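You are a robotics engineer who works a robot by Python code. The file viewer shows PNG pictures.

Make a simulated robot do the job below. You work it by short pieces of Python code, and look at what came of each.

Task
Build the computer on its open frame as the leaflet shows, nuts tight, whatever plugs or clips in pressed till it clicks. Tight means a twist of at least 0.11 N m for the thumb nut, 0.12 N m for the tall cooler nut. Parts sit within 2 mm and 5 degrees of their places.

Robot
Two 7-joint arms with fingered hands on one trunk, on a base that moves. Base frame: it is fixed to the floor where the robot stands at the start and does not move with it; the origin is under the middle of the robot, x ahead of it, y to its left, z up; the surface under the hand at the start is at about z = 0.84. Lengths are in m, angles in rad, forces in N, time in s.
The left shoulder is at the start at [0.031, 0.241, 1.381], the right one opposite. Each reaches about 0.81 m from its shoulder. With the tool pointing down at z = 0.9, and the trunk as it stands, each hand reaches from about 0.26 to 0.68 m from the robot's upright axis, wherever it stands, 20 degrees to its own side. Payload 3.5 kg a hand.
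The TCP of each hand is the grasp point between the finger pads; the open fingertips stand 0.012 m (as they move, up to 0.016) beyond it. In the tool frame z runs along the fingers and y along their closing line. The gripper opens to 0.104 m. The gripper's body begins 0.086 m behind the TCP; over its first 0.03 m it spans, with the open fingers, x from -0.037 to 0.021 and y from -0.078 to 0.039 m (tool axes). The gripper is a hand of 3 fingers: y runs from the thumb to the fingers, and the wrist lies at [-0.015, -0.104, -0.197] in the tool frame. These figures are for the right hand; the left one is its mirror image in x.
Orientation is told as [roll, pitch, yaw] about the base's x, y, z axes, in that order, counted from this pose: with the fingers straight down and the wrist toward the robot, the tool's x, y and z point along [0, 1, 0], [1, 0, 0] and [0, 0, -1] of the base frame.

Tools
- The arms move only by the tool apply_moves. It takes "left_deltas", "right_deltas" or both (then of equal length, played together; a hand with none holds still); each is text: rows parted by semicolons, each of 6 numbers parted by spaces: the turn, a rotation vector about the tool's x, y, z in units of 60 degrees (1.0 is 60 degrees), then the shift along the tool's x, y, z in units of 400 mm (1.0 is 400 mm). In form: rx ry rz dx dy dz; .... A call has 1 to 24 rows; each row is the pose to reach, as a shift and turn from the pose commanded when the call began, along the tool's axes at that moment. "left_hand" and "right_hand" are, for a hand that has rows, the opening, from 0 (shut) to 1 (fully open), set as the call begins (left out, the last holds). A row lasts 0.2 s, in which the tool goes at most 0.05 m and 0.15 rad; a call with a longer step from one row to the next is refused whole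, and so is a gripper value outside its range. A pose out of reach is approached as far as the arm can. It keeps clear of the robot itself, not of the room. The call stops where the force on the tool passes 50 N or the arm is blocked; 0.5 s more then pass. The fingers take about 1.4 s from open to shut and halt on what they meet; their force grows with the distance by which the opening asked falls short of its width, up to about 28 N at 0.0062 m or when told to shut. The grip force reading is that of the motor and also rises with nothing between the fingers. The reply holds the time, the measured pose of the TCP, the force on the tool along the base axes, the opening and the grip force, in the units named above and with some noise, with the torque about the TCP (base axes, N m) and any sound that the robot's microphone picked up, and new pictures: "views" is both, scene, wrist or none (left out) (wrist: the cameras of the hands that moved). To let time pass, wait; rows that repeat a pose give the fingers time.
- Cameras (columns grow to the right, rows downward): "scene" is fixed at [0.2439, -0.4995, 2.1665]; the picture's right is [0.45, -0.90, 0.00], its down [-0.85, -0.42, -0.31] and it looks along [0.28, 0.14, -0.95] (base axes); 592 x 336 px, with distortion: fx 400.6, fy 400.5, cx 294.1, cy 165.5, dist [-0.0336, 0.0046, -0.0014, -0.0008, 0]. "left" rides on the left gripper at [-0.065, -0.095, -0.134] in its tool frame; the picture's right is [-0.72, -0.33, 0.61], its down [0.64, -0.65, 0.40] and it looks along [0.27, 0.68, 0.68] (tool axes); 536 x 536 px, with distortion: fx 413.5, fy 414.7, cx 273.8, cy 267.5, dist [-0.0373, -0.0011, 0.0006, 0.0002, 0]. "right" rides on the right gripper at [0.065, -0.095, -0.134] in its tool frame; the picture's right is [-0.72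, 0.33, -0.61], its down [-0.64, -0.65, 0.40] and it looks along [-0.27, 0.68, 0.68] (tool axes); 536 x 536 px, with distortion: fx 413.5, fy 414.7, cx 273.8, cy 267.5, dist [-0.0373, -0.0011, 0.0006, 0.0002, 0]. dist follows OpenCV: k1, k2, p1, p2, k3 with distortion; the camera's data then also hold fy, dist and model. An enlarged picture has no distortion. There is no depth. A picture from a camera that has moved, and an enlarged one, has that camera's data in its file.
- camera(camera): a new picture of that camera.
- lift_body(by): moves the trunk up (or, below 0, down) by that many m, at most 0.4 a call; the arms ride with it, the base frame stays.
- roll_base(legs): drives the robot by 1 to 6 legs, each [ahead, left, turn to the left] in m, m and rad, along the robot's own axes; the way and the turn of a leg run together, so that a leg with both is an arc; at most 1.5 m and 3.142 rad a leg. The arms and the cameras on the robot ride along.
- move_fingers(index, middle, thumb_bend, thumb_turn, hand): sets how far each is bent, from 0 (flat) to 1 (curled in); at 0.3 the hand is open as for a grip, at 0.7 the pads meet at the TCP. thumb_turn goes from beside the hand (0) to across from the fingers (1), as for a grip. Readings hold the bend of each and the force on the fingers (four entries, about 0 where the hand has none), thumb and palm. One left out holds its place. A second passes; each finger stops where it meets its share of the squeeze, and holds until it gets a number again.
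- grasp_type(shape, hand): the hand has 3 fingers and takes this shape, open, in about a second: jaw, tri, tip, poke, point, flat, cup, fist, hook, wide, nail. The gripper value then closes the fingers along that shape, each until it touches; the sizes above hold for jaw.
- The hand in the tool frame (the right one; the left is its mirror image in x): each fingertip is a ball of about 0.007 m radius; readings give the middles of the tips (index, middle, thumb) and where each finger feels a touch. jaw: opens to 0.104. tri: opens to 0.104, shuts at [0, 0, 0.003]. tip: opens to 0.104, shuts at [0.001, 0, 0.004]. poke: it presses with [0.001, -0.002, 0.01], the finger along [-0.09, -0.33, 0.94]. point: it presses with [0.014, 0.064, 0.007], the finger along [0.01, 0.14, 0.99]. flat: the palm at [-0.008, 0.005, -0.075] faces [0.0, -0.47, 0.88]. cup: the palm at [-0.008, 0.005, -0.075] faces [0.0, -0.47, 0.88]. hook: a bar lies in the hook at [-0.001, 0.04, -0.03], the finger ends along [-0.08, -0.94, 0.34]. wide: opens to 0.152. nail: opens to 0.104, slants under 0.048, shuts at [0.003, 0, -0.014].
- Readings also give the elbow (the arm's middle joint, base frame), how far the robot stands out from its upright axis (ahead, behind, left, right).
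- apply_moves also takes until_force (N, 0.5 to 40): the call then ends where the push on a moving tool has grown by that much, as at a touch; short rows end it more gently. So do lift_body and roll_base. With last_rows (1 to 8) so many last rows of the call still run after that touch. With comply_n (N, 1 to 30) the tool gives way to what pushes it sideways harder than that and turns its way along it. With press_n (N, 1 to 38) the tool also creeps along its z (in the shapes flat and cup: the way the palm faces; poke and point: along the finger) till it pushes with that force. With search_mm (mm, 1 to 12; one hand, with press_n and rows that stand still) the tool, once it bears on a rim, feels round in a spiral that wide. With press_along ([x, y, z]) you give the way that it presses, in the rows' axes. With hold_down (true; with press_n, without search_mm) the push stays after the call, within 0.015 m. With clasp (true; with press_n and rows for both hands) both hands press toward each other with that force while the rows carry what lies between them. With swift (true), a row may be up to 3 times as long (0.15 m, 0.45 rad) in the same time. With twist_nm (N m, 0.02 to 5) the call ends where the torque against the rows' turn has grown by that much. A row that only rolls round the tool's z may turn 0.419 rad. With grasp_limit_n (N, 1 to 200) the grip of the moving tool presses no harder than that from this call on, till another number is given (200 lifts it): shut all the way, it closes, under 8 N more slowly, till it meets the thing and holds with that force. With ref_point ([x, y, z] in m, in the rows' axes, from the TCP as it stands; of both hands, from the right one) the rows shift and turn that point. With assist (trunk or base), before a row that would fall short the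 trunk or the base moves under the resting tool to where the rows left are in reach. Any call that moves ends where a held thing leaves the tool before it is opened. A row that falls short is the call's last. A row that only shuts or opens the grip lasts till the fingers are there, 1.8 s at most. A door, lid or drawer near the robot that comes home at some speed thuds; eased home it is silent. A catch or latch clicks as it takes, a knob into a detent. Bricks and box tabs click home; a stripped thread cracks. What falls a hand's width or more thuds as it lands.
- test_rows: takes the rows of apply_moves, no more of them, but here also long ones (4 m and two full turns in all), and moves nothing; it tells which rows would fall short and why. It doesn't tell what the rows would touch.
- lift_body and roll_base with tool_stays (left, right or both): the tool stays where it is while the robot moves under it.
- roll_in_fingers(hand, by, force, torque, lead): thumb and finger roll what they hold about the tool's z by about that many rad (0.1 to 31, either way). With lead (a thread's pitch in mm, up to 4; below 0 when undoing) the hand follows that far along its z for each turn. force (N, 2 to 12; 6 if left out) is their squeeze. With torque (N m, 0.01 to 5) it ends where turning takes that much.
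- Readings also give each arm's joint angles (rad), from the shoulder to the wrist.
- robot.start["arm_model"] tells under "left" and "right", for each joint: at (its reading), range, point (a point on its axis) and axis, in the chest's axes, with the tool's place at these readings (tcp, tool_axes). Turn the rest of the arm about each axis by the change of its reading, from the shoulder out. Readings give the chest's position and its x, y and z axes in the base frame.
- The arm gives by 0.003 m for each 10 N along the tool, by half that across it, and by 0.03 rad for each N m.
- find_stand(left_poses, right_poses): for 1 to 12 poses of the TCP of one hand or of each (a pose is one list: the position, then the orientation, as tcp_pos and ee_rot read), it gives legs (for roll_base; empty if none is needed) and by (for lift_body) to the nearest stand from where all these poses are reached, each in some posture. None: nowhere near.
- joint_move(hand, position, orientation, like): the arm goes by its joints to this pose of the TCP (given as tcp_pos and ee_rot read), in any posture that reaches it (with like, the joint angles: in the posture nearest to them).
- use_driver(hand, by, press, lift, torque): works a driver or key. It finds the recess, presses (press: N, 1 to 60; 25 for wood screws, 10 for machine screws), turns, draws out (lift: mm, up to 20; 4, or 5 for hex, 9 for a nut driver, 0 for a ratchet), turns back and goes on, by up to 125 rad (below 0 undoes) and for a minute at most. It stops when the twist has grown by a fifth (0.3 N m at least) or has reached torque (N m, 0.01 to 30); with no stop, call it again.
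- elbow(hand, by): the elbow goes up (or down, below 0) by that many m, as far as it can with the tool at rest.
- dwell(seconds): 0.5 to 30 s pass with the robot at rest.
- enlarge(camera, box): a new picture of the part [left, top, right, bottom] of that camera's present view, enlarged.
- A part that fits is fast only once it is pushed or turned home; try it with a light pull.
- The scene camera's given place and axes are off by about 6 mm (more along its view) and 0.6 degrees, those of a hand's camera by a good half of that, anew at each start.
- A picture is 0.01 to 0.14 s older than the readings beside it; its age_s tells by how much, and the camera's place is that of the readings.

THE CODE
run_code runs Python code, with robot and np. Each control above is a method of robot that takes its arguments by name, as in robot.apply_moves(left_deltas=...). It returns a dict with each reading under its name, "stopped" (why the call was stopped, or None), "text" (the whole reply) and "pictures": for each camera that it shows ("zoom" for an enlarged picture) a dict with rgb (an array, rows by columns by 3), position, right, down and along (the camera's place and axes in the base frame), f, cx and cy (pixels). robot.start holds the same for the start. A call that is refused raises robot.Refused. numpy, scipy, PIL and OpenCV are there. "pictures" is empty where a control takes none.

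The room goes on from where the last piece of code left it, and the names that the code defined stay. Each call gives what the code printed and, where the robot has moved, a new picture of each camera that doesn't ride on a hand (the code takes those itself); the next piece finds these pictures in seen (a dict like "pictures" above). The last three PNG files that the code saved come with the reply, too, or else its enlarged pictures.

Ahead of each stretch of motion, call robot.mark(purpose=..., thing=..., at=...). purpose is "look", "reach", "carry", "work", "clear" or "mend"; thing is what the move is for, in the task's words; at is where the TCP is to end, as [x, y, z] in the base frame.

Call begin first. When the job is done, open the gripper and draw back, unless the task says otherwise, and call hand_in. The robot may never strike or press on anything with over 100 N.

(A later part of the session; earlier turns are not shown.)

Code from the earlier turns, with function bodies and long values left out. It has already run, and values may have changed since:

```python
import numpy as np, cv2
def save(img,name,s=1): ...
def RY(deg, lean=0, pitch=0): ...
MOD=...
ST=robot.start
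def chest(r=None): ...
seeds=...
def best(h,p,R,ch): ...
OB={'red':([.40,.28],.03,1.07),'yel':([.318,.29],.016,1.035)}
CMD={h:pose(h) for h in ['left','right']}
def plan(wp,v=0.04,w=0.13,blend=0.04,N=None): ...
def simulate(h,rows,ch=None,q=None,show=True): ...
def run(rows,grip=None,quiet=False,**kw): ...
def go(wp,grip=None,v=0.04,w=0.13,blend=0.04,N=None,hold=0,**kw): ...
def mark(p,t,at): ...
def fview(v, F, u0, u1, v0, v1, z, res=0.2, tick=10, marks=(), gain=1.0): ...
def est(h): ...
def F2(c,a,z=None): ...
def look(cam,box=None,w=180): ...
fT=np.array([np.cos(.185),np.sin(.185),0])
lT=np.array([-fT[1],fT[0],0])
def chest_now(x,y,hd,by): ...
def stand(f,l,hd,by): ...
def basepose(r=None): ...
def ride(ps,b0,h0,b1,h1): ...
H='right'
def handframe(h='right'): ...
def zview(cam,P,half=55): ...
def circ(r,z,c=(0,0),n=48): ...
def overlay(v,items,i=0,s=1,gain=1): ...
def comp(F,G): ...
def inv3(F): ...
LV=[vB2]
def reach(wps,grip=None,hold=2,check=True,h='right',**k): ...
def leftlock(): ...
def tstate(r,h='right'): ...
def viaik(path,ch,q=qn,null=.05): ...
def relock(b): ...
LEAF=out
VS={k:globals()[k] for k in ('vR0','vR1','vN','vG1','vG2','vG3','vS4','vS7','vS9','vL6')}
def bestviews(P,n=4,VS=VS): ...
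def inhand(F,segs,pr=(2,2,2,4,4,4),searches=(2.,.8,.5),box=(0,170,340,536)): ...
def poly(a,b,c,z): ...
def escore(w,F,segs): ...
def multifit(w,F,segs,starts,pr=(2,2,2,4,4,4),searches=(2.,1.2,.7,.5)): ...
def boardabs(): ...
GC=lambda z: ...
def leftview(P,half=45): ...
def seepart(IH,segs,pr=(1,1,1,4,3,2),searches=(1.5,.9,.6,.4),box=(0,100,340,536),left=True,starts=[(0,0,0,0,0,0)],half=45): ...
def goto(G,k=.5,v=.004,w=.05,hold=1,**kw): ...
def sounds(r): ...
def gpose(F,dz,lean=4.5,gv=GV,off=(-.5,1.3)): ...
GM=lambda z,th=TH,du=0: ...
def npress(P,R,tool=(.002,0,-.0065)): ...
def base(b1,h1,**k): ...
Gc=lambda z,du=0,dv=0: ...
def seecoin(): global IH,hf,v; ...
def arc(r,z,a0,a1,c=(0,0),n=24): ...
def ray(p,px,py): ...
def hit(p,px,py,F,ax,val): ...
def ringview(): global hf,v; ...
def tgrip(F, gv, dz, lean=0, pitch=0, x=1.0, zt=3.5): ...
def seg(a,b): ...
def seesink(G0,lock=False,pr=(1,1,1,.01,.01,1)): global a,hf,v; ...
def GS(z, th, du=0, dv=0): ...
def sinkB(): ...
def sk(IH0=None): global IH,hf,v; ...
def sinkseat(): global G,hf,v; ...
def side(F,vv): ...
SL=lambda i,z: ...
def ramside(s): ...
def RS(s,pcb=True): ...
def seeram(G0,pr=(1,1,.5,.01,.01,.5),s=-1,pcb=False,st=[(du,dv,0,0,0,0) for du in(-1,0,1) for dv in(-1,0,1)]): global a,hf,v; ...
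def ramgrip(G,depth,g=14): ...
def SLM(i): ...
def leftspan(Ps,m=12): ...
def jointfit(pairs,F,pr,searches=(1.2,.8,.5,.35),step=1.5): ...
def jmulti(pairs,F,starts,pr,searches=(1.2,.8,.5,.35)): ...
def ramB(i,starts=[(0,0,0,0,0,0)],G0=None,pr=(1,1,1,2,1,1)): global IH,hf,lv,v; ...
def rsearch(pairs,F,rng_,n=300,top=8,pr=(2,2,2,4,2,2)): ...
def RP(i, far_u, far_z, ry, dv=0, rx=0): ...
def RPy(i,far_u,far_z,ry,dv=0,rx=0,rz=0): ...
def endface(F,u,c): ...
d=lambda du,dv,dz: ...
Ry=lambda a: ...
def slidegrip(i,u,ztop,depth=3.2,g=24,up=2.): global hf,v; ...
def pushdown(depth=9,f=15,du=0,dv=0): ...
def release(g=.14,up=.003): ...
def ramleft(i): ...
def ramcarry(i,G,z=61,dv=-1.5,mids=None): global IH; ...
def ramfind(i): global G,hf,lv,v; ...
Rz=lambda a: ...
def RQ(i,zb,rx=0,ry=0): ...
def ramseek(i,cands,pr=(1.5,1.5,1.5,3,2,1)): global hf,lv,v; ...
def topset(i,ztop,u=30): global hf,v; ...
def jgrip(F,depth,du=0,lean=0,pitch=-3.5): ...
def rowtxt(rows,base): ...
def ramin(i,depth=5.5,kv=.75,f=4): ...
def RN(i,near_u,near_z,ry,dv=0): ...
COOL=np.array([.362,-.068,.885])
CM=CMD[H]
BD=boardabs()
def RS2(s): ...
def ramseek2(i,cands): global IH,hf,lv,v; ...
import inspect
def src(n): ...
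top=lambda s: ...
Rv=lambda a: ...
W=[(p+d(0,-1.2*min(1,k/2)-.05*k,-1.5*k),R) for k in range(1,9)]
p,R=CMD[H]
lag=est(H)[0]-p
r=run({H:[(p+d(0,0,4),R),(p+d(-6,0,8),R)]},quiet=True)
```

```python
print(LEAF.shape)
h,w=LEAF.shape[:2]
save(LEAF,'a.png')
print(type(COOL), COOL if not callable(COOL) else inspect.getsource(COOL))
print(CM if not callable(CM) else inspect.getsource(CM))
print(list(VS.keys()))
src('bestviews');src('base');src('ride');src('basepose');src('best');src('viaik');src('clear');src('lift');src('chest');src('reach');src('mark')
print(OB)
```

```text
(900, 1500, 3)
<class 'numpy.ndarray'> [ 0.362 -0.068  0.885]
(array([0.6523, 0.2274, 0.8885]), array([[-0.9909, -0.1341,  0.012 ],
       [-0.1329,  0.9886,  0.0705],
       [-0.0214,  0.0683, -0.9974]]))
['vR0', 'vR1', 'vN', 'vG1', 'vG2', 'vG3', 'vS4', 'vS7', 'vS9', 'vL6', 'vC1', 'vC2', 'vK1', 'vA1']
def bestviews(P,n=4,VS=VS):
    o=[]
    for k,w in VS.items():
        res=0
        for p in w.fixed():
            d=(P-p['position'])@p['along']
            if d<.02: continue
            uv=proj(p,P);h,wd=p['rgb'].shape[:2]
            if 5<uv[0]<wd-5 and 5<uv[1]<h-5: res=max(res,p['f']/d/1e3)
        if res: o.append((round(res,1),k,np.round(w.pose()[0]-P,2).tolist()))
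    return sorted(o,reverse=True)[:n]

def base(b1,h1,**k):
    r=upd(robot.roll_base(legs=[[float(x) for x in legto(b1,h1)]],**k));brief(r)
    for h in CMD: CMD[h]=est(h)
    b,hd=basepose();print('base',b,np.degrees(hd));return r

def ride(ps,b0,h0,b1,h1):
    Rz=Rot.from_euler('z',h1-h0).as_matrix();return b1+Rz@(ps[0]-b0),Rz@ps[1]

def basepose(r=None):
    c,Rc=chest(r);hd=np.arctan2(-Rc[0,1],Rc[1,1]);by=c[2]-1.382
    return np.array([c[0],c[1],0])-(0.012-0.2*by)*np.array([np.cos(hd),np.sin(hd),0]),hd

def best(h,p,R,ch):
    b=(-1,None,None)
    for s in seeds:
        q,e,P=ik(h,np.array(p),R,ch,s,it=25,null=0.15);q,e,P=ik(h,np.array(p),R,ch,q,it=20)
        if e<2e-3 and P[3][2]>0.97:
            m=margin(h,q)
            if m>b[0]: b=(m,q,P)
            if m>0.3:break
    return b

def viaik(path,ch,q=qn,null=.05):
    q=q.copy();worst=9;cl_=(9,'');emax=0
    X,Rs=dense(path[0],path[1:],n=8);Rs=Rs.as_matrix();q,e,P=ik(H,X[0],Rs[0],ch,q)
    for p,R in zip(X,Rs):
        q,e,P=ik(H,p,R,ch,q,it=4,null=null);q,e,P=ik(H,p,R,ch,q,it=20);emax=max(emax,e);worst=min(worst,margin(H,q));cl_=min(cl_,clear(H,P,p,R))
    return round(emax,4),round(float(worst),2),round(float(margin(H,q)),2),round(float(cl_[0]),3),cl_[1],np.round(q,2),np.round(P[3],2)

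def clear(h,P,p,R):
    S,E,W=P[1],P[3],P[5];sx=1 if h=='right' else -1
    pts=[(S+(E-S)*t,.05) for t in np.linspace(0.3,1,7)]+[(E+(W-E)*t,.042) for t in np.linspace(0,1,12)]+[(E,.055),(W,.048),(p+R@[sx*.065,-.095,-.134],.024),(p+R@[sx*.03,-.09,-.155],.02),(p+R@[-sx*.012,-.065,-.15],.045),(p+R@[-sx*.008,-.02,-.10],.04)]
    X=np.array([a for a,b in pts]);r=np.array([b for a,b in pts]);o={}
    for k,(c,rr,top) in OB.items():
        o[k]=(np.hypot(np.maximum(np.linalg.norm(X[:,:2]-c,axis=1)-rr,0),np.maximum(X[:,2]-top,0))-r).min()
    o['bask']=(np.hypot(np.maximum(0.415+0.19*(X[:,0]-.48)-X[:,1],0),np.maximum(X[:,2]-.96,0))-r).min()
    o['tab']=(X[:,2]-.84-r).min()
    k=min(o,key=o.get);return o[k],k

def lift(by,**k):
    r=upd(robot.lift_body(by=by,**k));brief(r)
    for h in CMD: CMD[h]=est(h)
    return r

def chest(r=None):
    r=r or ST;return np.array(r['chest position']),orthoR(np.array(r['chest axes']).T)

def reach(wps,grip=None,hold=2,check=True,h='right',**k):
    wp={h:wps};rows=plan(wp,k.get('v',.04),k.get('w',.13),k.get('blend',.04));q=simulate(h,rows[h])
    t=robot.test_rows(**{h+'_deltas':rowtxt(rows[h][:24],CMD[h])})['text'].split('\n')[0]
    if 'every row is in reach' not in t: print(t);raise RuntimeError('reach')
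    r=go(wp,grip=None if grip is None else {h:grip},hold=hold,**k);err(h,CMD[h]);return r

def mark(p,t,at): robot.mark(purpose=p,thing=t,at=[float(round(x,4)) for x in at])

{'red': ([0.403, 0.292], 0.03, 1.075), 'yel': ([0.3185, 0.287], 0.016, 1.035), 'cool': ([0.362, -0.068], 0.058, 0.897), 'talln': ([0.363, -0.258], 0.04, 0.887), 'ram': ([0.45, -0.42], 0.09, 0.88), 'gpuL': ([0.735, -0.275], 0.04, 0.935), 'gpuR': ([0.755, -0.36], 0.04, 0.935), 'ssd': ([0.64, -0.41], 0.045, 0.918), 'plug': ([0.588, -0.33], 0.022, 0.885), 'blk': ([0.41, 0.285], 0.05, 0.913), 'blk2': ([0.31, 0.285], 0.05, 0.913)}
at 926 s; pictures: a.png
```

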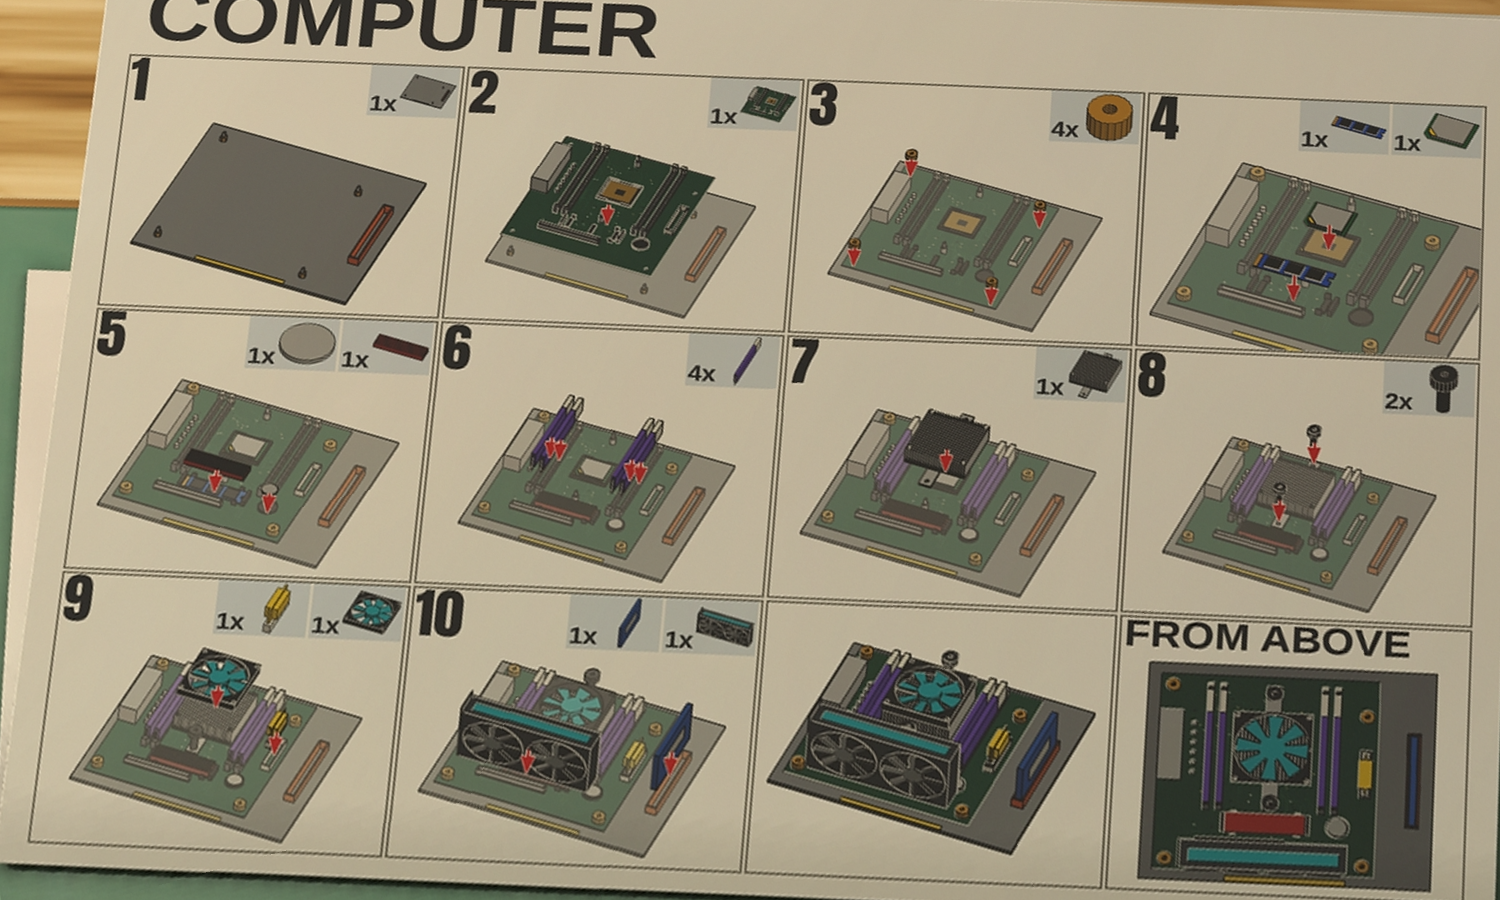

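```python
def cr(x0,y0,x1,y1,s=2): return cv2.resize(LEAF[y0:y1,x0:x1],None,fx=s,fy=s,interpolation=cv2.INTER_CUBIC)
save(np.hstack([cr(785,335,1125,605,2.2),cr(1125,345,1465,615,2.2)]),'a.png')
print(bestviews(COOL,8))
FCo=F2(np.array([.362,-.068,0]),12,.8455)
o=[]
for k in [b[1] for b in bestviews(COOL,3)]:
    o.append(fview(VS[k],FCo,-70,70,-90,90,42,.25,10,gain=1.6))
save(np.hstack(o[:2]),'b.png')
```

```text
[(np.float64(4.7), 'vL6', [-0.02, 0.35, 0.38]), (np.float64(4.1), 'vA1', [0.03, -0.4, 0.19]), (np.float64(1.9), 'vS9', [-0.11, -0.43, 1.27]), (np.float64(1.9), 'vS7', [-0.11, -0.43, 1.27]), (np.float64(1.9), 'vS4', [-0.11, -0.43, 1.27])]
at 926 s; pictures: a.png, b.png
```

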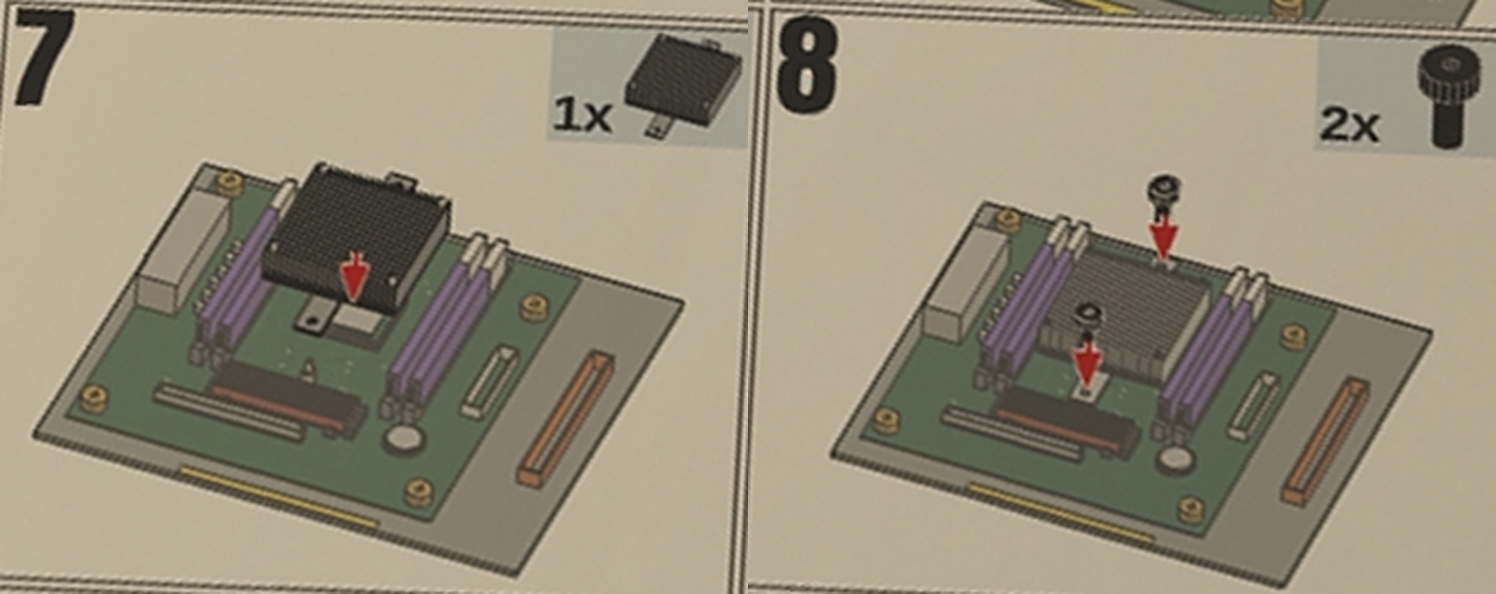

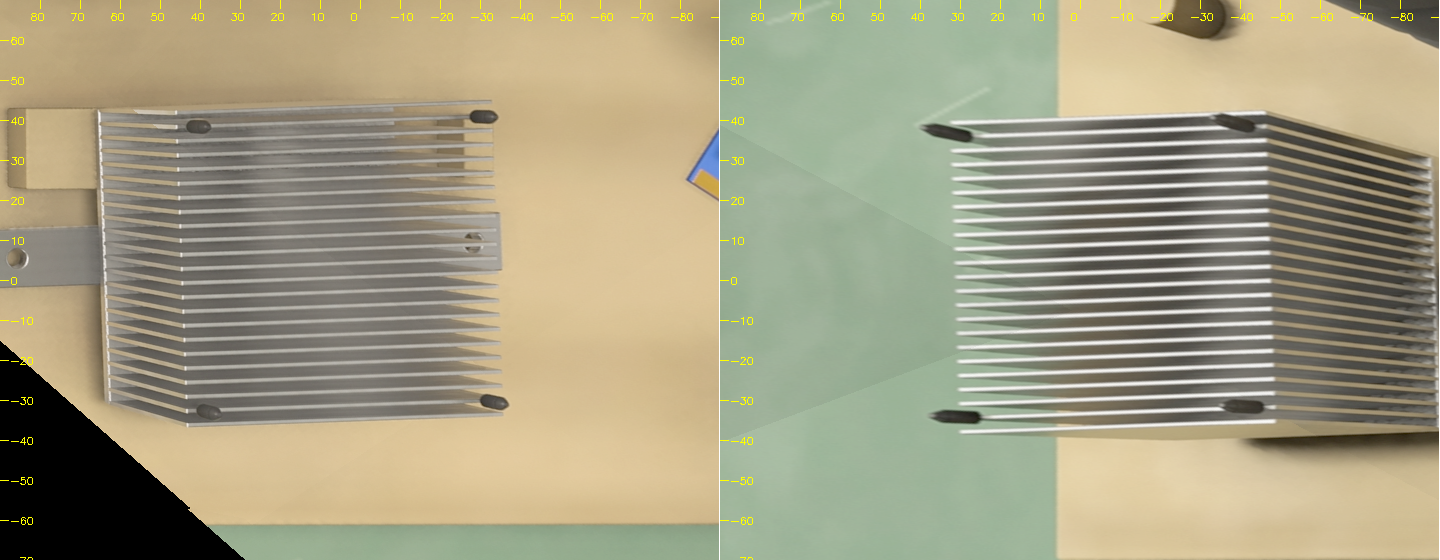

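```python
def CO(w=39,l=39,tz=-29.,hl=61,tw=7,tl=67.5,nf=23):
    # frame: origin top centre, u along the tabs
    L=[seg((-l,s*w,0),(l,s*w,0)) for s in(-1,1)]
    return L
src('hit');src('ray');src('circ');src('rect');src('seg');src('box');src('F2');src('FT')
for k in('vL6','vA1'):
    print(k,VS[k].pose()[0])
o=[fview(VS[k],FCo,-50,60,-80,80,37.4,.2,10,gain=1.6) for k in('vL6','vA1')]
o2=[fview(VS[k],FCo,-20,30,-80,80,8,.2,10,gain=1.6) for k in('vL6','vA1')]
save(np.vstack([np.hstack(o),np.hstack(o2)]),'a.png')
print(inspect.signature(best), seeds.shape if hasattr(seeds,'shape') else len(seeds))
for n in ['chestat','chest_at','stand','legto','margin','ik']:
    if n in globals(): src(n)
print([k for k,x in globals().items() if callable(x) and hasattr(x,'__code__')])
```

```text
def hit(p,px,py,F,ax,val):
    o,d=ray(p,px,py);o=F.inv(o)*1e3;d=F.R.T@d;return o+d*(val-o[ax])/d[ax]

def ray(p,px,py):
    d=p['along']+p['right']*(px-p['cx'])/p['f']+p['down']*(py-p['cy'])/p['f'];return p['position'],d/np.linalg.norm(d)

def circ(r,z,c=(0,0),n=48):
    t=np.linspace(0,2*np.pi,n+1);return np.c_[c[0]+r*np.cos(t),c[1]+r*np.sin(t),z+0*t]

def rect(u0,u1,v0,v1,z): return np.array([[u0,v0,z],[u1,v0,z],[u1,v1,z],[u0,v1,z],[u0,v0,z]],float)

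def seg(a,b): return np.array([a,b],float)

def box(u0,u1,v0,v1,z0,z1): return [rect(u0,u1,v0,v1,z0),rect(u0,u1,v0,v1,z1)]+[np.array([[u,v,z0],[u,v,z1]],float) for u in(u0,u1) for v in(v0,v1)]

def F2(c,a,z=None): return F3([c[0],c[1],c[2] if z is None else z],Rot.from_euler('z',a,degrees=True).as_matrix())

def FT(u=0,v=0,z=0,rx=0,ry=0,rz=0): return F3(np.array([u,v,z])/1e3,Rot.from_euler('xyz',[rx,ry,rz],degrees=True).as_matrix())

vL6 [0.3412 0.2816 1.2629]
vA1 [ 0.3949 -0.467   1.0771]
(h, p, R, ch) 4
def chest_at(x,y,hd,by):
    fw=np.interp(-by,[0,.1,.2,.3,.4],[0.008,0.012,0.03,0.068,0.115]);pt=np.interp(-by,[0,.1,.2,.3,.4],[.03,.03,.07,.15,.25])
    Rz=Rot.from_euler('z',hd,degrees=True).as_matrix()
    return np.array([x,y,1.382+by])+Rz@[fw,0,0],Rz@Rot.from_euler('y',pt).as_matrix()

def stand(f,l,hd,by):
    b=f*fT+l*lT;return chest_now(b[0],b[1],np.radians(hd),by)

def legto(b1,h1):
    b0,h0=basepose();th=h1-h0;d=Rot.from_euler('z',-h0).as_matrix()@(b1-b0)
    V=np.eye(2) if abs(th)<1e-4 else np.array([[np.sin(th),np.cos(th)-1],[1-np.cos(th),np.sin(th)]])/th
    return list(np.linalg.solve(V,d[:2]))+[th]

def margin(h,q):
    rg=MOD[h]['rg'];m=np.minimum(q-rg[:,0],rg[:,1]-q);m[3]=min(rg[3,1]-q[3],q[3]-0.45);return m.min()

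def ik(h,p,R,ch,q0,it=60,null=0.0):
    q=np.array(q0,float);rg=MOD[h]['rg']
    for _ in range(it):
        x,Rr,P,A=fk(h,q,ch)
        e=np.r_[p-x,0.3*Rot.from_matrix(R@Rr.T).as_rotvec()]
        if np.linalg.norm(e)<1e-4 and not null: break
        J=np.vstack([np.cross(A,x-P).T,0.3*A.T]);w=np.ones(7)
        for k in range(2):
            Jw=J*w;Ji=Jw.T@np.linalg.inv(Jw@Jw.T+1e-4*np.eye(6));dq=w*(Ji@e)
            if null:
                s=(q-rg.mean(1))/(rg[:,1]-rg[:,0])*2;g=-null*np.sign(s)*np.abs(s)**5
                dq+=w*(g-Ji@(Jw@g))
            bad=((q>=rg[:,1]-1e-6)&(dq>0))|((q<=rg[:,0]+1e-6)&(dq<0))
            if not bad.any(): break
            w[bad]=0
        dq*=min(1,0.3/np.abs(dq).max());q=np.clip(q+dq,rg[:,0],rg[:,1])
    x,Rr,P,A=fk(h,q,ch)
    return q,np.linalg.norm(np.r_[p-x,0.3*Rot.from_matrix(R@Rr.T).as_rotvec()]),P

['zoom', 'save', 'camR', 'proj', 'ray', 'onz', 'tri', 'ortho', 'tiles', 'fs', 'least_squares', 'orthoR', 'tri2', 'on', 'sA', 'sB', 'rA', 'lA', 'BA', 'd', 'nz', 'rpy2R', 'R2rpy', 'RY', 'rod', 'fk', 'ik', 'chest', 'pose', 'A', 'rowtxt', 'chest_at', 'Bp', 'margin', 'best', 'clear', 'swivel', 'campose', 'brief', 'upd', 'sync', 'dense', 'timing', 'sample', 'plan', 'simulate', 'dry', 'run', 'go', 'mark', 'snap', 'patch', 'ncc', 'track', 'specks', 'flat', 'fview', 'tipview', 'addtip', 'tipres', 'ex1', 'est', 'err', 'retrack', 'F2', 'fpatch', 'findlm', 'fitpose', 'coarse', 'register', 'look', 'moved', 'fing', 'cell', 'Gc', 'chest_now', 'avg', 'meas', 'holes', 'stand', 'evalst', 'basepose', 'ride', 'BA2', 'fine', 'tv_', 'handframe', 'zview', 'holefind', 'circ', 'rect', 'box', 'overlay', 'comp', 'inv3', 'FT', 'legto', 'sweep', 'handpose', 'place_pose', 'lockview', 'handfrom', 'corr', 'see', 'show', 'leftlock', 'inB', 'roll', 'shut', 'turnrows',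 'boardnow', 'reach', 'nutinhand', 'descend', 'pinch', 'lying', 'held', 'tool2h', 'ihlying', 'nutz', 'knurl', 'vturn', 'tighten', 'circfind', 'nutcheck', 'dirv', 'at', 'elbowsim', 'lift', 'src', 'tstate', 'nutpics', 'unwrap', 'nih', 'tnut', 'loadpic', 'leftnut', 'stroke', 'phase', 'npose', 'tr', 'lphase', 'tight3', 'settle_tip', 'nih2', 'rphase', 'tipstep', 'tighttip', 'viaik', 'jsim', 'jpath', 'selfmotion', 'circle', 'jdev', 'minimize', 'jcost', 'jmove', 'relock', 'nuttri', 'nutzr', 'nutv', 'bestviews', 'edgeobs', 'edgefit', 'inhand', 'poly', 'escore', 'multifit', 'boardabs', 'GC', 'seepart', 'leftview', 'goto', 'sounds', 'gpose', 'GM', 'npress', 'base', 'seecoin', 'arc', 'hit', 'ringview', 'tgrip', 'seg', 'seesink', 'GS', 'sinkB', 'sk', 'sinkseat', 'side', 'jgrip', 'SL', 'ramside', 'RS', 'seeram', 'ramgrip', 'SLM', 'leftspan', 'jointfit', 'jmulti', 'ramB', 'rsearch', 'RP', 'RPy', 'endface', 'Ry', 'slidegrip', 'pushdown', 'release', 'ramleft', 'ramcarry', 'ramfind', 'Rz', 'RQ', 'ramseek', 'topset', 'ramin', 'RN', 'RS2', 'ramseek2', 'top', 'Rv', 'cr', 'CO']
at 926 s; pictures: a.png
```

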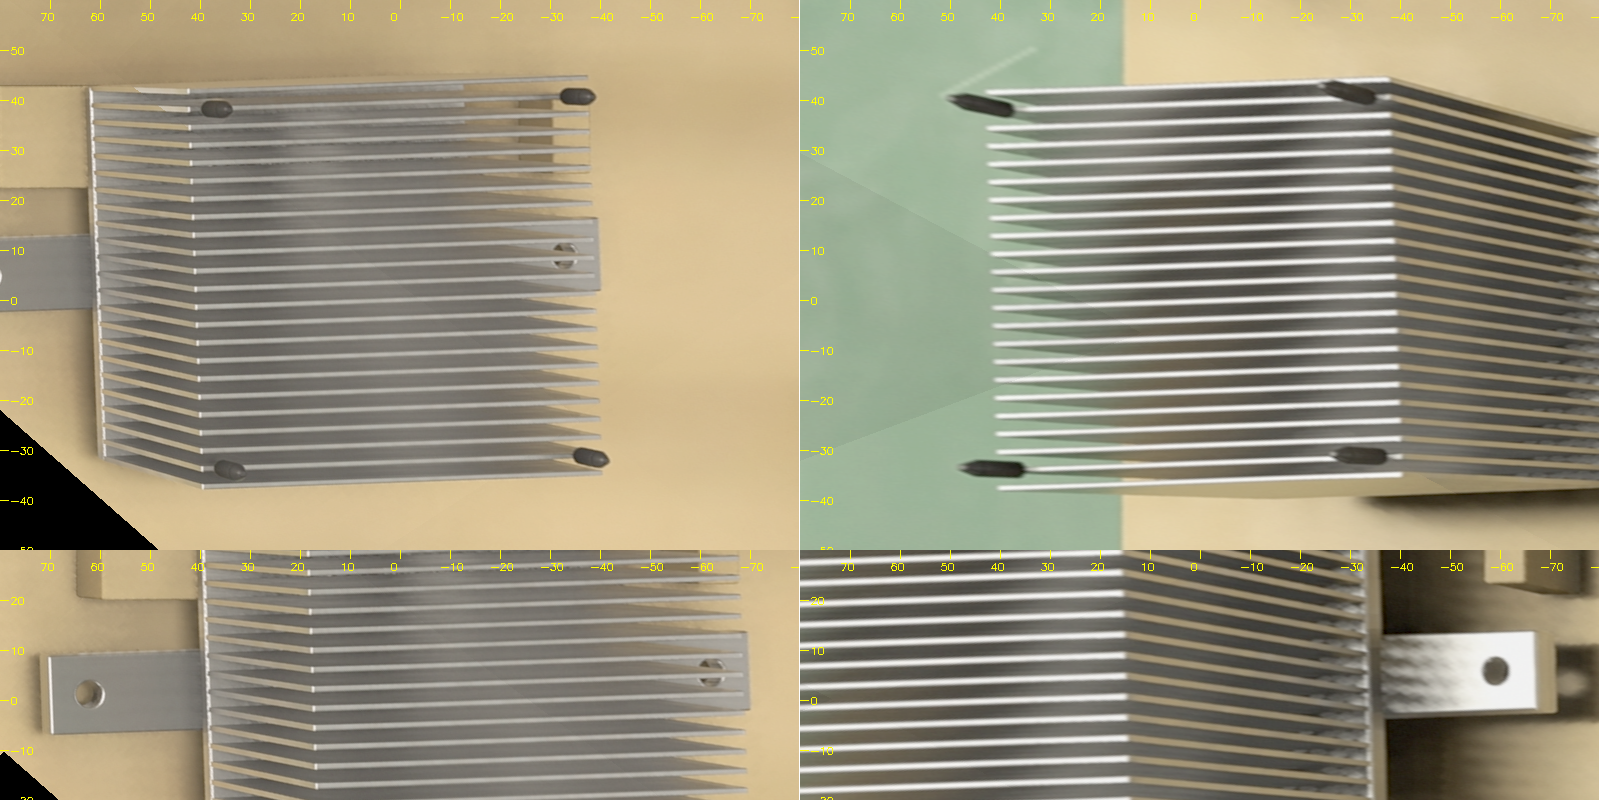

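```python
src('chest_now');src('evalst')
FCO=F2(FCo.mm(3.6,1,37.4),13.9+90);print(FCO)
b0,h0=basepose();print(b0,np.degrees(h0),b0@fT,b0@lT,chest()[0])
POS={'coolP':(FCO.mm(0,0,-4),RY(103.9)),'coolPup':(FCO.mm(0,0,70),RY(103.9)),'coolP-78':(FCO.mm(0,0,-4),RY(-76.1)),'coolB':(BD.mm(29,-4,40),RY(12.7,0,3)),
 'n1P':(np.array([.3685,-.2851,.885]),RY(60)),'n2P':(np.array([.3573,-.2316,.885]),RY(60)),
 'n1P10':(np.array([.3685,-.2851,.885]),RY(10)),'n2P10':(np.array([.3573,-.2316,.885]),RY(10)),
 'nF130':(BD.mm(90,-4,54),RY(135)),'nF70':(BD.mm(90,-4,54),RY(70)),'nN130':(BD.mm(-32,-4,54),RY(135)),'nN70':(BD.mm(-32,-4,54),RY(70)),
 'plug102':(np.array([.588,-.331,.88]),RY(102)),'plug12':(np.array([.588,-.331,.88]),RY(12)),'plug-78':(np.array([.588,-.331,.88]),RY(-78)),'plugB102':(BD.mm(5,-98,36),RY(102)),'plugB12':(BD.mm(5,-98,36),RY(12)),
 'fan':(np.array([.589,-.25,.858]),RY(0)),'fan90':(np.array([.589,-.25,.858]),RY(86)),
 'ssd102':(np.array([.64,-.41,.91]),RY(102)),'ssd-78':(np.array([.64,-.41,.91]),RY(-78)),'ssdB102':(BD.mm(0,-145,60),RY(102)),'ssdB-78':(BD.mm(0,-145,60),RY(-78)),
 'gpu':(np.array([.745,-.31,.925]),RY(12)),'gpuB':(BD.mm(-86,10,80),RY(12.7,0,8))}
sts=[(b0@fT,b0@lT,np.degrees(h0)),(b0@fT,b0@lT+.1,61.5),(b0@fT,b0@lT+.05,60),(b0@fT,b0@lT+.08,52),(b0@fT,b0@lT+.03,50),(b0@fT-.02,b0@lT+.1,55)]
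print(np.round(sts,3))
for k,(p_,R_) in POS.items():
    print(k.ljust(9),[round(float(best(H,p_,R_,stand(*s,-.075))[0]),2) for s in sts])
```

```text
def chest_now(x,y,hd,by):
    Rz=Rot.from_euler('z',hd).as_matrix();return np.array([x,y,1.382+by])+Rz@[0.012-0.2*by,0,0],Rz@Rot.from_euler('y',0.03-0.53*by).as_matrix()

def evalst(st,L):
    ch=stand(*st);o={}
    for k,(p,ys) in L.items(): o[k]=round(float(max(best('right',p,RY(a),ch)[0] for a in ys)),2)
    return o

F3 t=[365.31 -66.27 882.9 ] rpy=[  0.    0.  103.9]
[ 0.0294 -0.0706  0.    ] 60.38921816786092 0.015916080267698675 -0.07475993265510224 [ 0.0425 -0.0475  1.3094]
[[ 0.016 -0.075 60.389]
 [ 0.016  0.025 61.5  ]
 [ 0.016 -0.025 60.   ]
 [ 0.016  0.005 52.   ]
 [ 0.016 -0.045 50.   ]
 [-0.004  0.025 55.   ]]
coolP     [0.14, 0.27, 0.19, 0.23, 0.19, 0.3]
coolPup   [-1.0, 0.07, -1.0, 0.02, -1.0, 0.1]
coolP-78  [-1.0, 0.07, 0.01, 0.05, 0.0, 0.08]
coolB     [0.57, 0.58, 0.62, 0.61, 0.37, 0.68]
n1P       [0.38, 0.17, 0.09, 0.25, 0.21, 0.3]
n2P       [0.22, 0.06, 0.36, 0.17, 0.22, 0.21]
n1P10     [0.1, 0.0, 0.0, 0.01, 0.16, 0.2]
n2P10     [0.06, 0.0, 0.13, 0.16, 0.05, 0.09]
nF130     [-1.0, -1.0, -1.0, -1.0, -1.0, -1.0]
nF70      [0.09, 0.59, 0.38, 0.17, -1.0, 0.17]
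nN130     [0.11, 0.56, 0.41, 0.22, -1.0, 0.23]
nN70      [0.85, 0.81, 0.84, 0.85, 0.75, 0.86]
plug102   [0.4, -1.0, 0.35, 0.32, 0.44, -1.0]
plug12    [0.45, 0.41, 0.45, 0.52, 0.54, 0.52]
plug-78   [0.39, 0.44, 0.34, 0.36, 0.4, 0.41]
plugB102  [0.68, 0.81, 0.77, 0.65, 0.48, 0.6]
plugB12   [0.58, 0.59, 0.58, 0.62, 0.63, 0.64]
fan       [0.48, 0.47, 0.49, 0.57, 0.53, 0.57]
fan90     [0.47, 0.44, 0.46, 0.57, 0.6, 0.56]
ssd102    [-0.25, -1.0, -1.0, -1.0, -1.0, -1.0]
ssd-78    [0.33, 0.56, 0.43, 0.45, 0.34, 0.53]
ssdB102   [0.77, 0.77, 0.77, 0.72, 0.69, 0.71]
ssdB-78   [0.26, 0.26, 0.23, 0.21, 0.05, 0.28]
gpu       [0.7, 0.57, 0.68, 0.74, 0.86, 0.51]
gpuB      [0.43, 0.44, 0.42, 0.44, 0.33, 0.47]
at 926 s; pictures: none, as the robot has not moved
```

```python
OB.pop('ram',None);OBc=OB.pop('cool')
q0=np.array(ST['right_joint angles']);print(q0)
p,R=CMD[H]
def paths():
    cp=FCO.mm(0,0,-4);A_=(p+[0,-.06,.06],R)
    P1=[A_,(cp+[.03,.03,.05],RY(103.9)),(cp,RY(103.9)),(cp+[.02,.01,.03],RY(103.9)),(cp+[.14,.12,.08],RY(60)),(BD.mm(29,-4,85),RY(12.7)),(BD.mm(29,-4,40),RY(12.7))]
    return P1
for st in [(.016,-.075,60.4,-.075),(.016,.025,61.5,-.075),(.016,.025,61.5,-.03),(.016,.025,61.5,0),(.016,0,60,-.04),(.016,-.025,60,-.04),(.0,.02,60,-.05),(.016,.05,62,-.05)]:
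    ch=stand(*st);print(st,viaik(paths(),ch,q0))
    o=[]
    for P_,ys in((BD.mm(90,-4,55),(120,100,80,60,40,20,0)),(BD.mm(-32,-4,55),(120,90,60,30,0)),(np.array([.3685,-.2851,.885]),(90,60,30)),(np.array([.3573,-.2316,.885]),(90,60,30))):
        o.append([round(float(best(H,P_,RY(y),ch)[0]),2) for y in ys])
    print('    ',o)
```

```text
[ 0.709  0.583 -0.183  0.909  1.203 -1.173 -1.094]
(0.016, -0.075, 60.4, -0.075) (np.float64(0.0), 0.08, 0.52, 0.045, 'red', array([ 0.73,  0.11, -0.03,  1.07, -0.36, -1.28,  0.84]), array([0.39, 0.01, 1.09]))
     [[-1.0, -1.0, -1.0, 0.25, 0.36, 0.29, -0.06], [0.45, 0.83, 0.81, 0.62, 0.43], [0.21, 0.38, 0.25], [0.17, 0.22, 0.13]]
(0.016, 0.025, 61.5, -0.075) (np.float64(0.0), 0.12, 0.57, 0.045, 'red', array([ 0.45,  0.17,  0.2 ,  1.48, -0.29, -1.36,  0.61]), array([0.36, 0.05, 1.04]))
     [[-1.0, 0.0, 0.47, 0.69, 0.79, 0.76, 0.63], [0.69, 0.86, 0.76, 0.58, 0.37], [0.26, 0.17, 0.02], [0.24, 0.06, 0.09]]
(0.016, 0.025, 61.5, -0.03) (np.float64(0.0), 0.17, 0.48, 0.045, 'red', array([ 0.46,  0.08,  0.3 ,  1.31, -0.39, -1.17,  0.58]), array([0.34, 0.06, 1.09]))
     [[-1.0, -1.0, 0.17, 0.47, 0.59, 0.59, 0.48], [0.62, 0.95, 0.91, 0.74, 0.51], [0.3, 0.21, 0.04], [0.26, 0.29, 0.1]]
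(0.016, 0.025, 61.5, 0) (np.float64(0.0), 0.17, 0.46, 0.045, 'red', array([ 0.47,  0.06,  0.35,  1.16, -0.45, -1.04,  0.6 ]), array([0.33, 0.06, 1.12]))
     [[-1.0, -1.0, -1.0, 0.26, 0.42, 0.42, 0.26], [0.45, 0.82, 0.91, 0.75, 0.58], [0.32, 0.24, 0.17], [0.29, 0.28, 0.1]]
(0.016, 0, 60, -0.04) (np.float64(0.0), 0.2, 0.49, 0.045, 'red', array([ 0.53,  0.08,  0.19,  1.23, -0.4 , -1.19,  0.66]), array([0.35, 0.04, 1.09]))
     [[-1.0, -1.0, 0.04, 0.39, 0.51, 0.5, 0.35], [0.56, 0.91, 0.9, 0.71, 0.49], [0.3, 0.17, 0.03], [0.24, 0.38, 0.2]]
(0.016, -0.025, 60, -0.04) (np.float64(0.0), 0.2, 0.48, 0.045, 'red', array([ 0.6 ,  0.08,  0.14,  1.13, -0.42, -1.18,  0.72]), array([0.36, 0.03, 1.1 ]))
     [[-1.0, -1.0, -1.0, 0.28, 0.41, 0.37, 0.16], [0.47, 0.84, 0.87, 0.71, 0.5], [0.28, 0.13, 0.1], [0.21, 0.45, 0.28]]
(0.0, 0.02, 60, -0.05) (np.float64(0.0), 0.22, 0.54, 0.045, 'red', array([ 0.53,  0.14,  0.2 ,  1.27, -0.33, -1.22,  0.62]), array([0.35, 0.05, 1.08]))
     [[-1.0, -1.0, -0.01, 0.38, 0.52, 0.53, 0.39], [0.55, 0.91, 0.89, 0.7, 0.48], [0.3, 0.23, 0.06], [0.3, 0.14, 0.11]]
(0.016, 0.05, 62, -0.05) (np.float64(0.0), 0.17, 0.52, 0.045, 'red', array([ 0.39,  0.12,  0.32,  1.47, -0.31, -1.26,  0.53]), array([0.34, 0.06, 1.06]))
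     [[-1.0, -0.25, 0.41, 0.65, 0.76, 0.78, 0.69], [0.72, 0.92, 0.79, 0.67, 0.45], [0.27, 0.24, 0.06], [0.28, 0.12, 0.02]]
at 926 s; pictures: none, as the robot has not moved
```

```python
b0,h0=basepose();b1=.014*fT+.022*lT;b1[2]=0;h1=np.radians(61.2)
tgt=(FCO.mm(0,0,0)+[.022,.012,.043],RY(103.9))
pre=ride(tgt,b1,h1,b0,h0);print(pre[0])
p,R=CMD[H]
wps=[(p+[0,0,.035],R),(p+[-.05,-.09,.06],R),(pre[0]+[.06,.08,.02],pre[1]),pre]
rows=plan({H:wps},.04,.13,.04);simulate(H,rows[H])
print(robot.test_rows(right_deltas=rowtxt(rows[H][:24],CMD[H]))['text'][:300],len(rows[H]))
```

```text
[ 0.4058 -0.1544  0.9259]
right rows 14 err 0.0001 margin 0.05 clear 0.112 talln row 13 elbow [ 0.2272 -0.4206  1.1783] q [-1.11  0.28  0.82  2.34  1.46 -1.16 -1.23]
every row is in reach
right fingertips at the last pose, as now bent (base frame): [[0.401, -0.158, 0.925], [0.413, -0.149, 0.924], [0.405, -0.15, 0.927]] 14
at 926 s; pictures: scene
```

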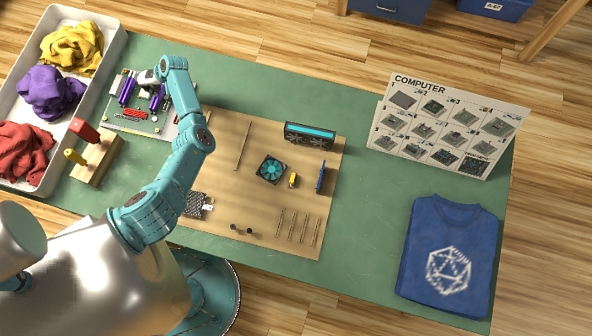

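```python
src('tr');print(MOD[H]['rg'])
q1=simulate(H,rows[H],show=False);ch1=chest_now(b1[0],b1[1],h1,-.075)
cp=FCO.mm(0,0,-4)
for path in ([tgt,(cp,RY(103.9))],):
    print(viaik(path,ch1,q1,null=0))
P1=[tgt,(cp,RY(103.9)),(cp+[.01,.005,.03],RY(103.9)),(cp+[.14,.12,.08],RY(60)),(BD.mm(29,-4,85),RY(12.7)),(BD.mm(29,-4,40),RY(12.7))]
print(viaik(P1,ch1,q1,null=0));print(viaik(P1,ch1,q1,null=.05))
```

```text
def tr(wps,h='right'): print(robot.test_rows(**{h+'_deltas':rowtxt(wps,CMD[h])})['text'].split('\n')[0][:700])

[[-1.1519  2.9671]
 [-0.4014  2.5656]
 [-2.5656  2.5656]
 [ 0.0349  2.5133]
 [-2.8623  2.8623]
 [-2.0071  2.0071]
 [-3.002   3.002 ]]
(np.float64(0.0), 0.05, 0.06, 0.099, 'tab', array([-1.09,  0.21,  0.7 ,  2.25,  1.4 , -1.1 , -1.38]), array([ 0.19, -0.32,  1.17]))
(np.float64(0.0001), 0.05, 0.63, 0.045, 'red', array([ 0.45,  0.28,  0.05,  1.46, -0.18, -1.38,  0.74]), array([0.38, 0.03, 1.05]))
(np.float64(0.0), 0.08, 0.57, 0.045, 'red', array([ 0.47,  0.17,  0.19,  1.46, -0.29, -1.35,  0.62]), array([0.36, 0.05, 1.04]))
at 926 s; pictures: none, as the robot has not moved
```

```python
mark('reach','cooler',tgt[0])
r=go({H:wps},grip={H:1.0},grasp_limit_n=200)
r=base(b1,h1,tool_stays='left')
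print(est(H)[0]-tgt[0],ST['right_joint angles'])
v=look(H,(0,0,536,536),180);hf=handframe();print(hf)
save(np.hstack([v.fixed()[0]['rgb'],overlay(zview('left',FCO.mm(0,0,-10),60),[],gain=1.2)]),'a.png')
```

```text
t 928.9 stopped None {}
  right [ 0.4056 -0.1536  0.9261] [  0.2  -0.1 103.3] F [0.0, 0.3, 0.3] T [0.0, 0.03, 0.0] w 0.0983 g 0.1 el [0.2082, -0.398, 1.1437]
t 931.6 stopped None {}
  left [0.2828 0.4404 1.2388] [ -0.1 -14.  -26.8] F [0.3, 0.1, 0.6] T [0.05, -0.01, 0.03] w 0.097 g 0.1 el [-0.0479, 0.4423, 1.2305]
  right [ 0.3874 -0.0492  0.9261] [  0.4  -0.2 104.3] F [1.1, 0.2, 0.4] T [0.0, 0.01, -0.01] w 0.0983 g 0.1 el [0.1952, -0.2972, 1.1441]
base [0.0115 0.026  0.    ] 61.42459224067452
[-0.0003  0.0045  0.0004] [-0.981, 0.178, 0.871, 2.34, 1.412, -1.34, -1.253]
F3 t=[386.99 -49.75 926.33] rpy=[  0.39  -0.18 104.33]
at 932 s; pictures: scene, a.png
```

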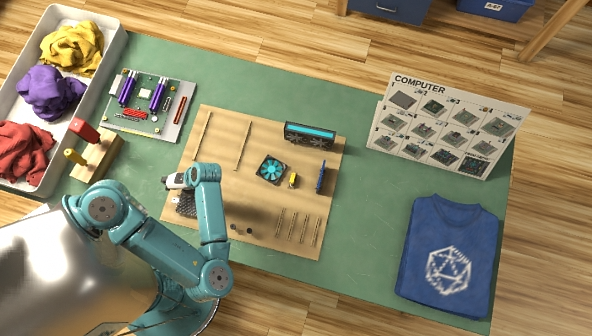

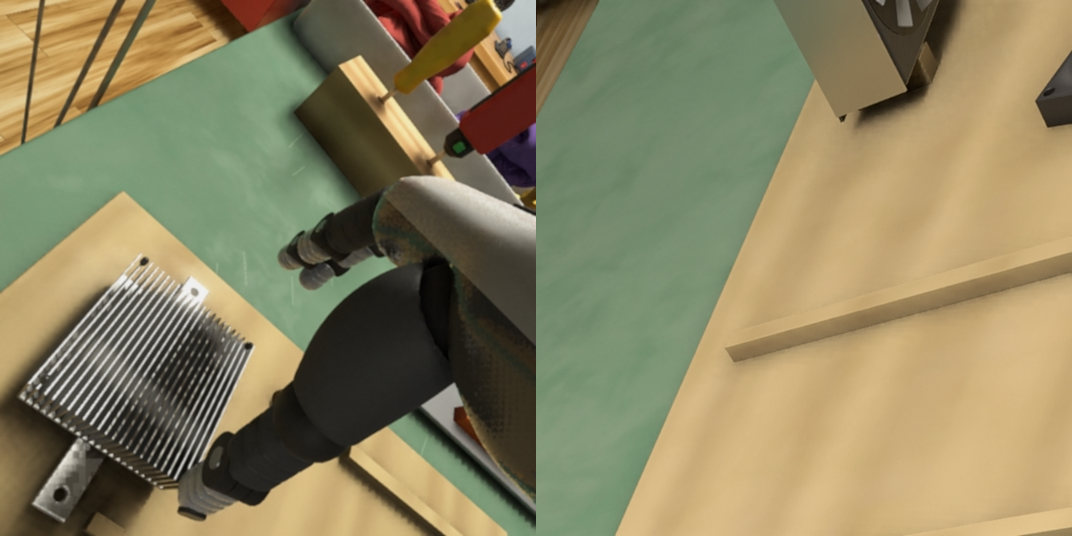

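```python
def COM(hl=61.5,tz=-28.4,hr=2.75,w=39.7,l=40,tl=69.5,tw=7.6,which=(-1,1)):
    L=[seg((-l,s*w,0),(l,s*w,0)) for s in(-1,1)]
    for e in which:
        L+=[circ(hr,tz,(e*hl,0)),seg((e*tl,-tw,tz),(e*tl,tw,tz))]+[seg((e*50,s*tw,tz),(e*tl,s*tw,tz)) for s in(-1,1)]
    return L
VS['vCo']=v
PINS=lambda:[seg((a*35.75,b*35.75,0),(a*35.75,b*35.75,7)) for a in(-1,1) for b in(-1,1)]
ENDS=[seg((e*40,-40,0),(e*40,40,0)) for e in(-1,1)]
G=jmulti([(v,COM())],FCO,[(a,b,0,0,0,0) for a in(-3,0,3) for b in(-3,0,3)],(3,3,.5,.05,.05,1.5),(2,1.2,.8,.5));print(G)
o=[]
for P_,hh in(((0,0,0),135),((61,0,-28),25),((-61,0,-28),40)):
    z=zview(H,G.mm(*P_),hh);o.append(overlay(z,[(G,COM()),(G,PINS()+ENDS)],gain=1.3))
save(np.hstack(o),'a.png')
BD=boardabs();leftlock();print(BD)
o=[]
for u in(90,-32):
    z=zview('left',BD.mm(u,-4,14),7);z.pos0,z.R0,z.d=LV[0].pos0,LV[0].R0,LV[0].d
    o.append(overlay(z,[(BD,[circ(4,14,(u,-4)),circ(4,0,(u,-4)),circ(2,22,(u,-4)),seg((u,-4,0),(u,-4,24))])],gain=1.3))
save(np.hstack(o),'b.png')
```

```text
scores [189, 157, 143, 141, 132, 126, 109, 108, 85]
F3 t=[365.35 -66.32 882.96] rpy=[ -0.     0.01 103.9 ]
  left says F3 t=[-1.16 -0.29 -0.52] rpy=[-0.01  0.08 -0.11] 14
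 lock left n 14 / 14 med 0.037 board off [ 0.5 -0.3 -1. ] -0.02
F3 t=[608.57 285.94 863.33] rpy=[ 0.   0.  12.7]
at 932 s; pictures: a.png, b.png
```

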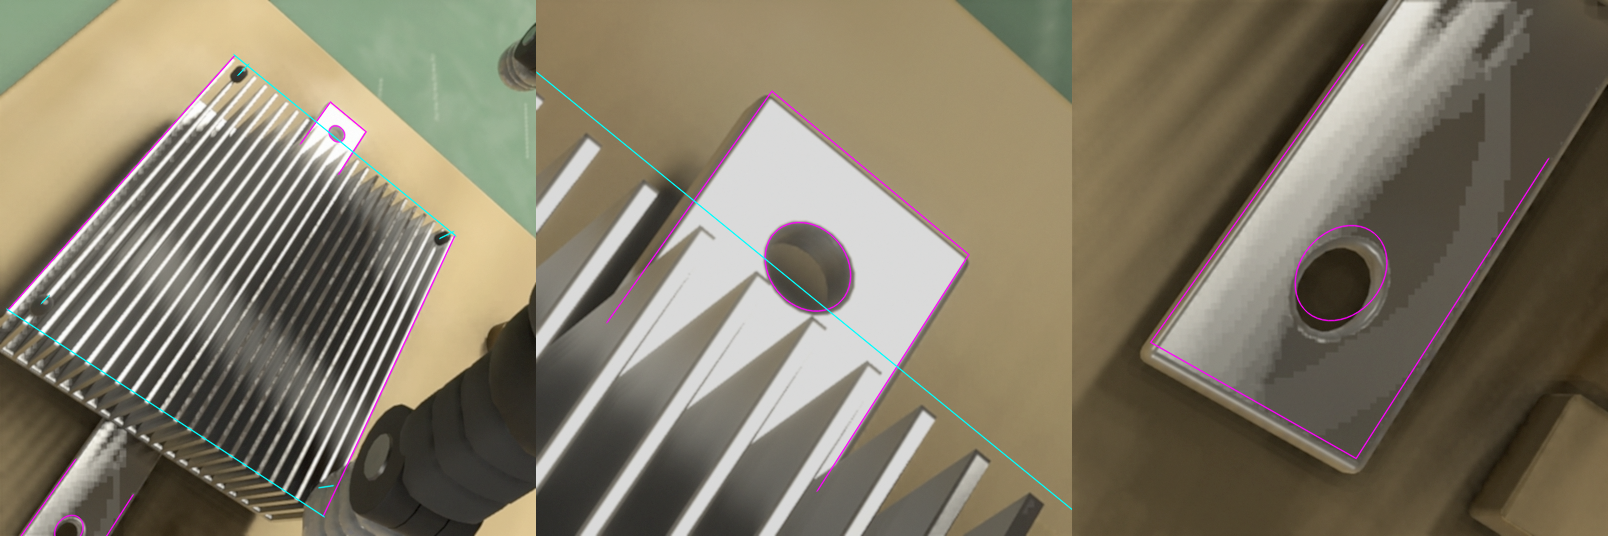

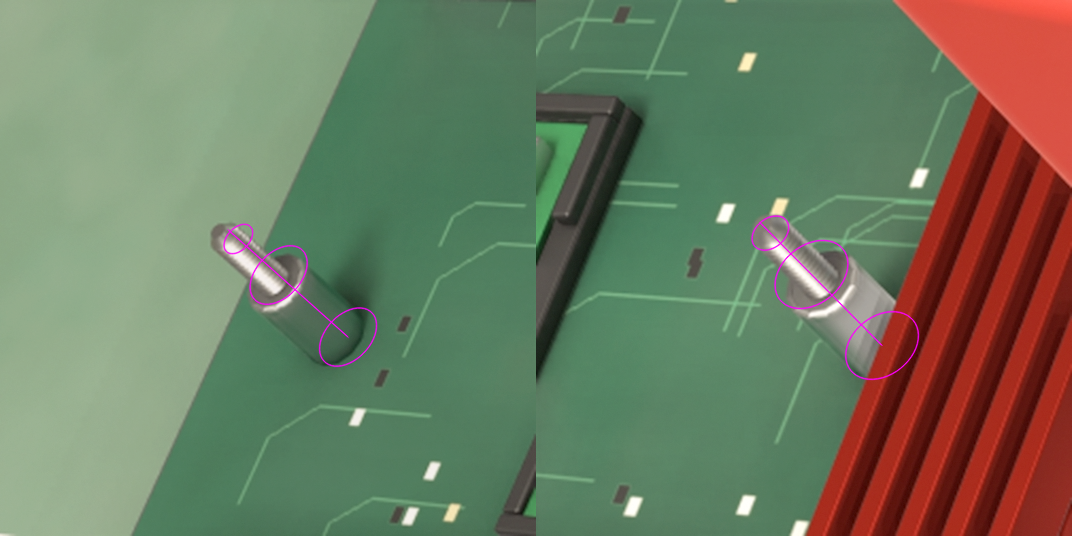

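```python
COM.__defaults__=(62,-28.4,2.75,39.7,40,69.7,7.6,(-1,1))
STD=[(92,-4),(-32,-4)]
G=jointfit([(v,COM())],G,(1,1,.5,.05,.05,.5),(.8,.5,.4));print(G);GCO=G
Rg=RY(G.a);Pg=G.mm(0,0,-9)-Rg@np.array([-1.2,-.5,3.2])/1e3
lag=est(H)[0]-CMD[H][0];print(lag*1e3)
mark('reach','cooler',Pg)
wps=[(Pg+[0,0,.034],Rg),(Pg,Rg)]
r=reach(wps,v=.02,blend=.015,hold=1,until_force=6)
v=look(H,(0,0,536,536),180);hf=handframe()
G=jmulti([(v,COM())],GCO,[(a,b,0,0,0,0) for a in(-1.5,0,1.5) for b in(-1.5,0,1.5)],(2,2,1,.05,.05,.8),(1.2,.8,.5));print(G,'\nhand in cooler',comp(inv3(G),hf))
save(overlay(v,[(G,COM()),(G,PINS()+ENDS)],gain=1.3,s=2),'a.png')
```

```text
F3 t=[365.47 -66.45 882.57] rpy=[ -0.02   0.06 103.88]
[0. 0. 0.]
right rows 5 err 0.0001 margin 0.13 clear 0.097 tab row 4 elbow [ 0.1613 -0.2866  1.1407] q [-0.99  0.07  0.77  2.24  1.34 -1.27 -1.43]
t 934.5 stopped None {}
  right [ 0.3654 -0.0671  0.8773] [ -0.3  -0.2 103.8] F [0.3, 0.5, 0.1] T [0.01, -0.01, 0.0] w 0.0983 g 0.0 el [0.1605, -0.2885, 1.1409]
  err right [ 1.2 -1.   0.3  4.8 -3.2 -1.4]
  scores [138, 135, 102, 89, 81, 80, 77, 73, 58]
F3 t=[367.4  -67.98 882.25] rpy=[ -0.     0.05 103.81] 
hand in cooler F3 t=[ 1.13  1.78 -5.13] rpy=[-0.24 -0.27 -0.01]
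at 935 s; pictures: scene, a.png
```

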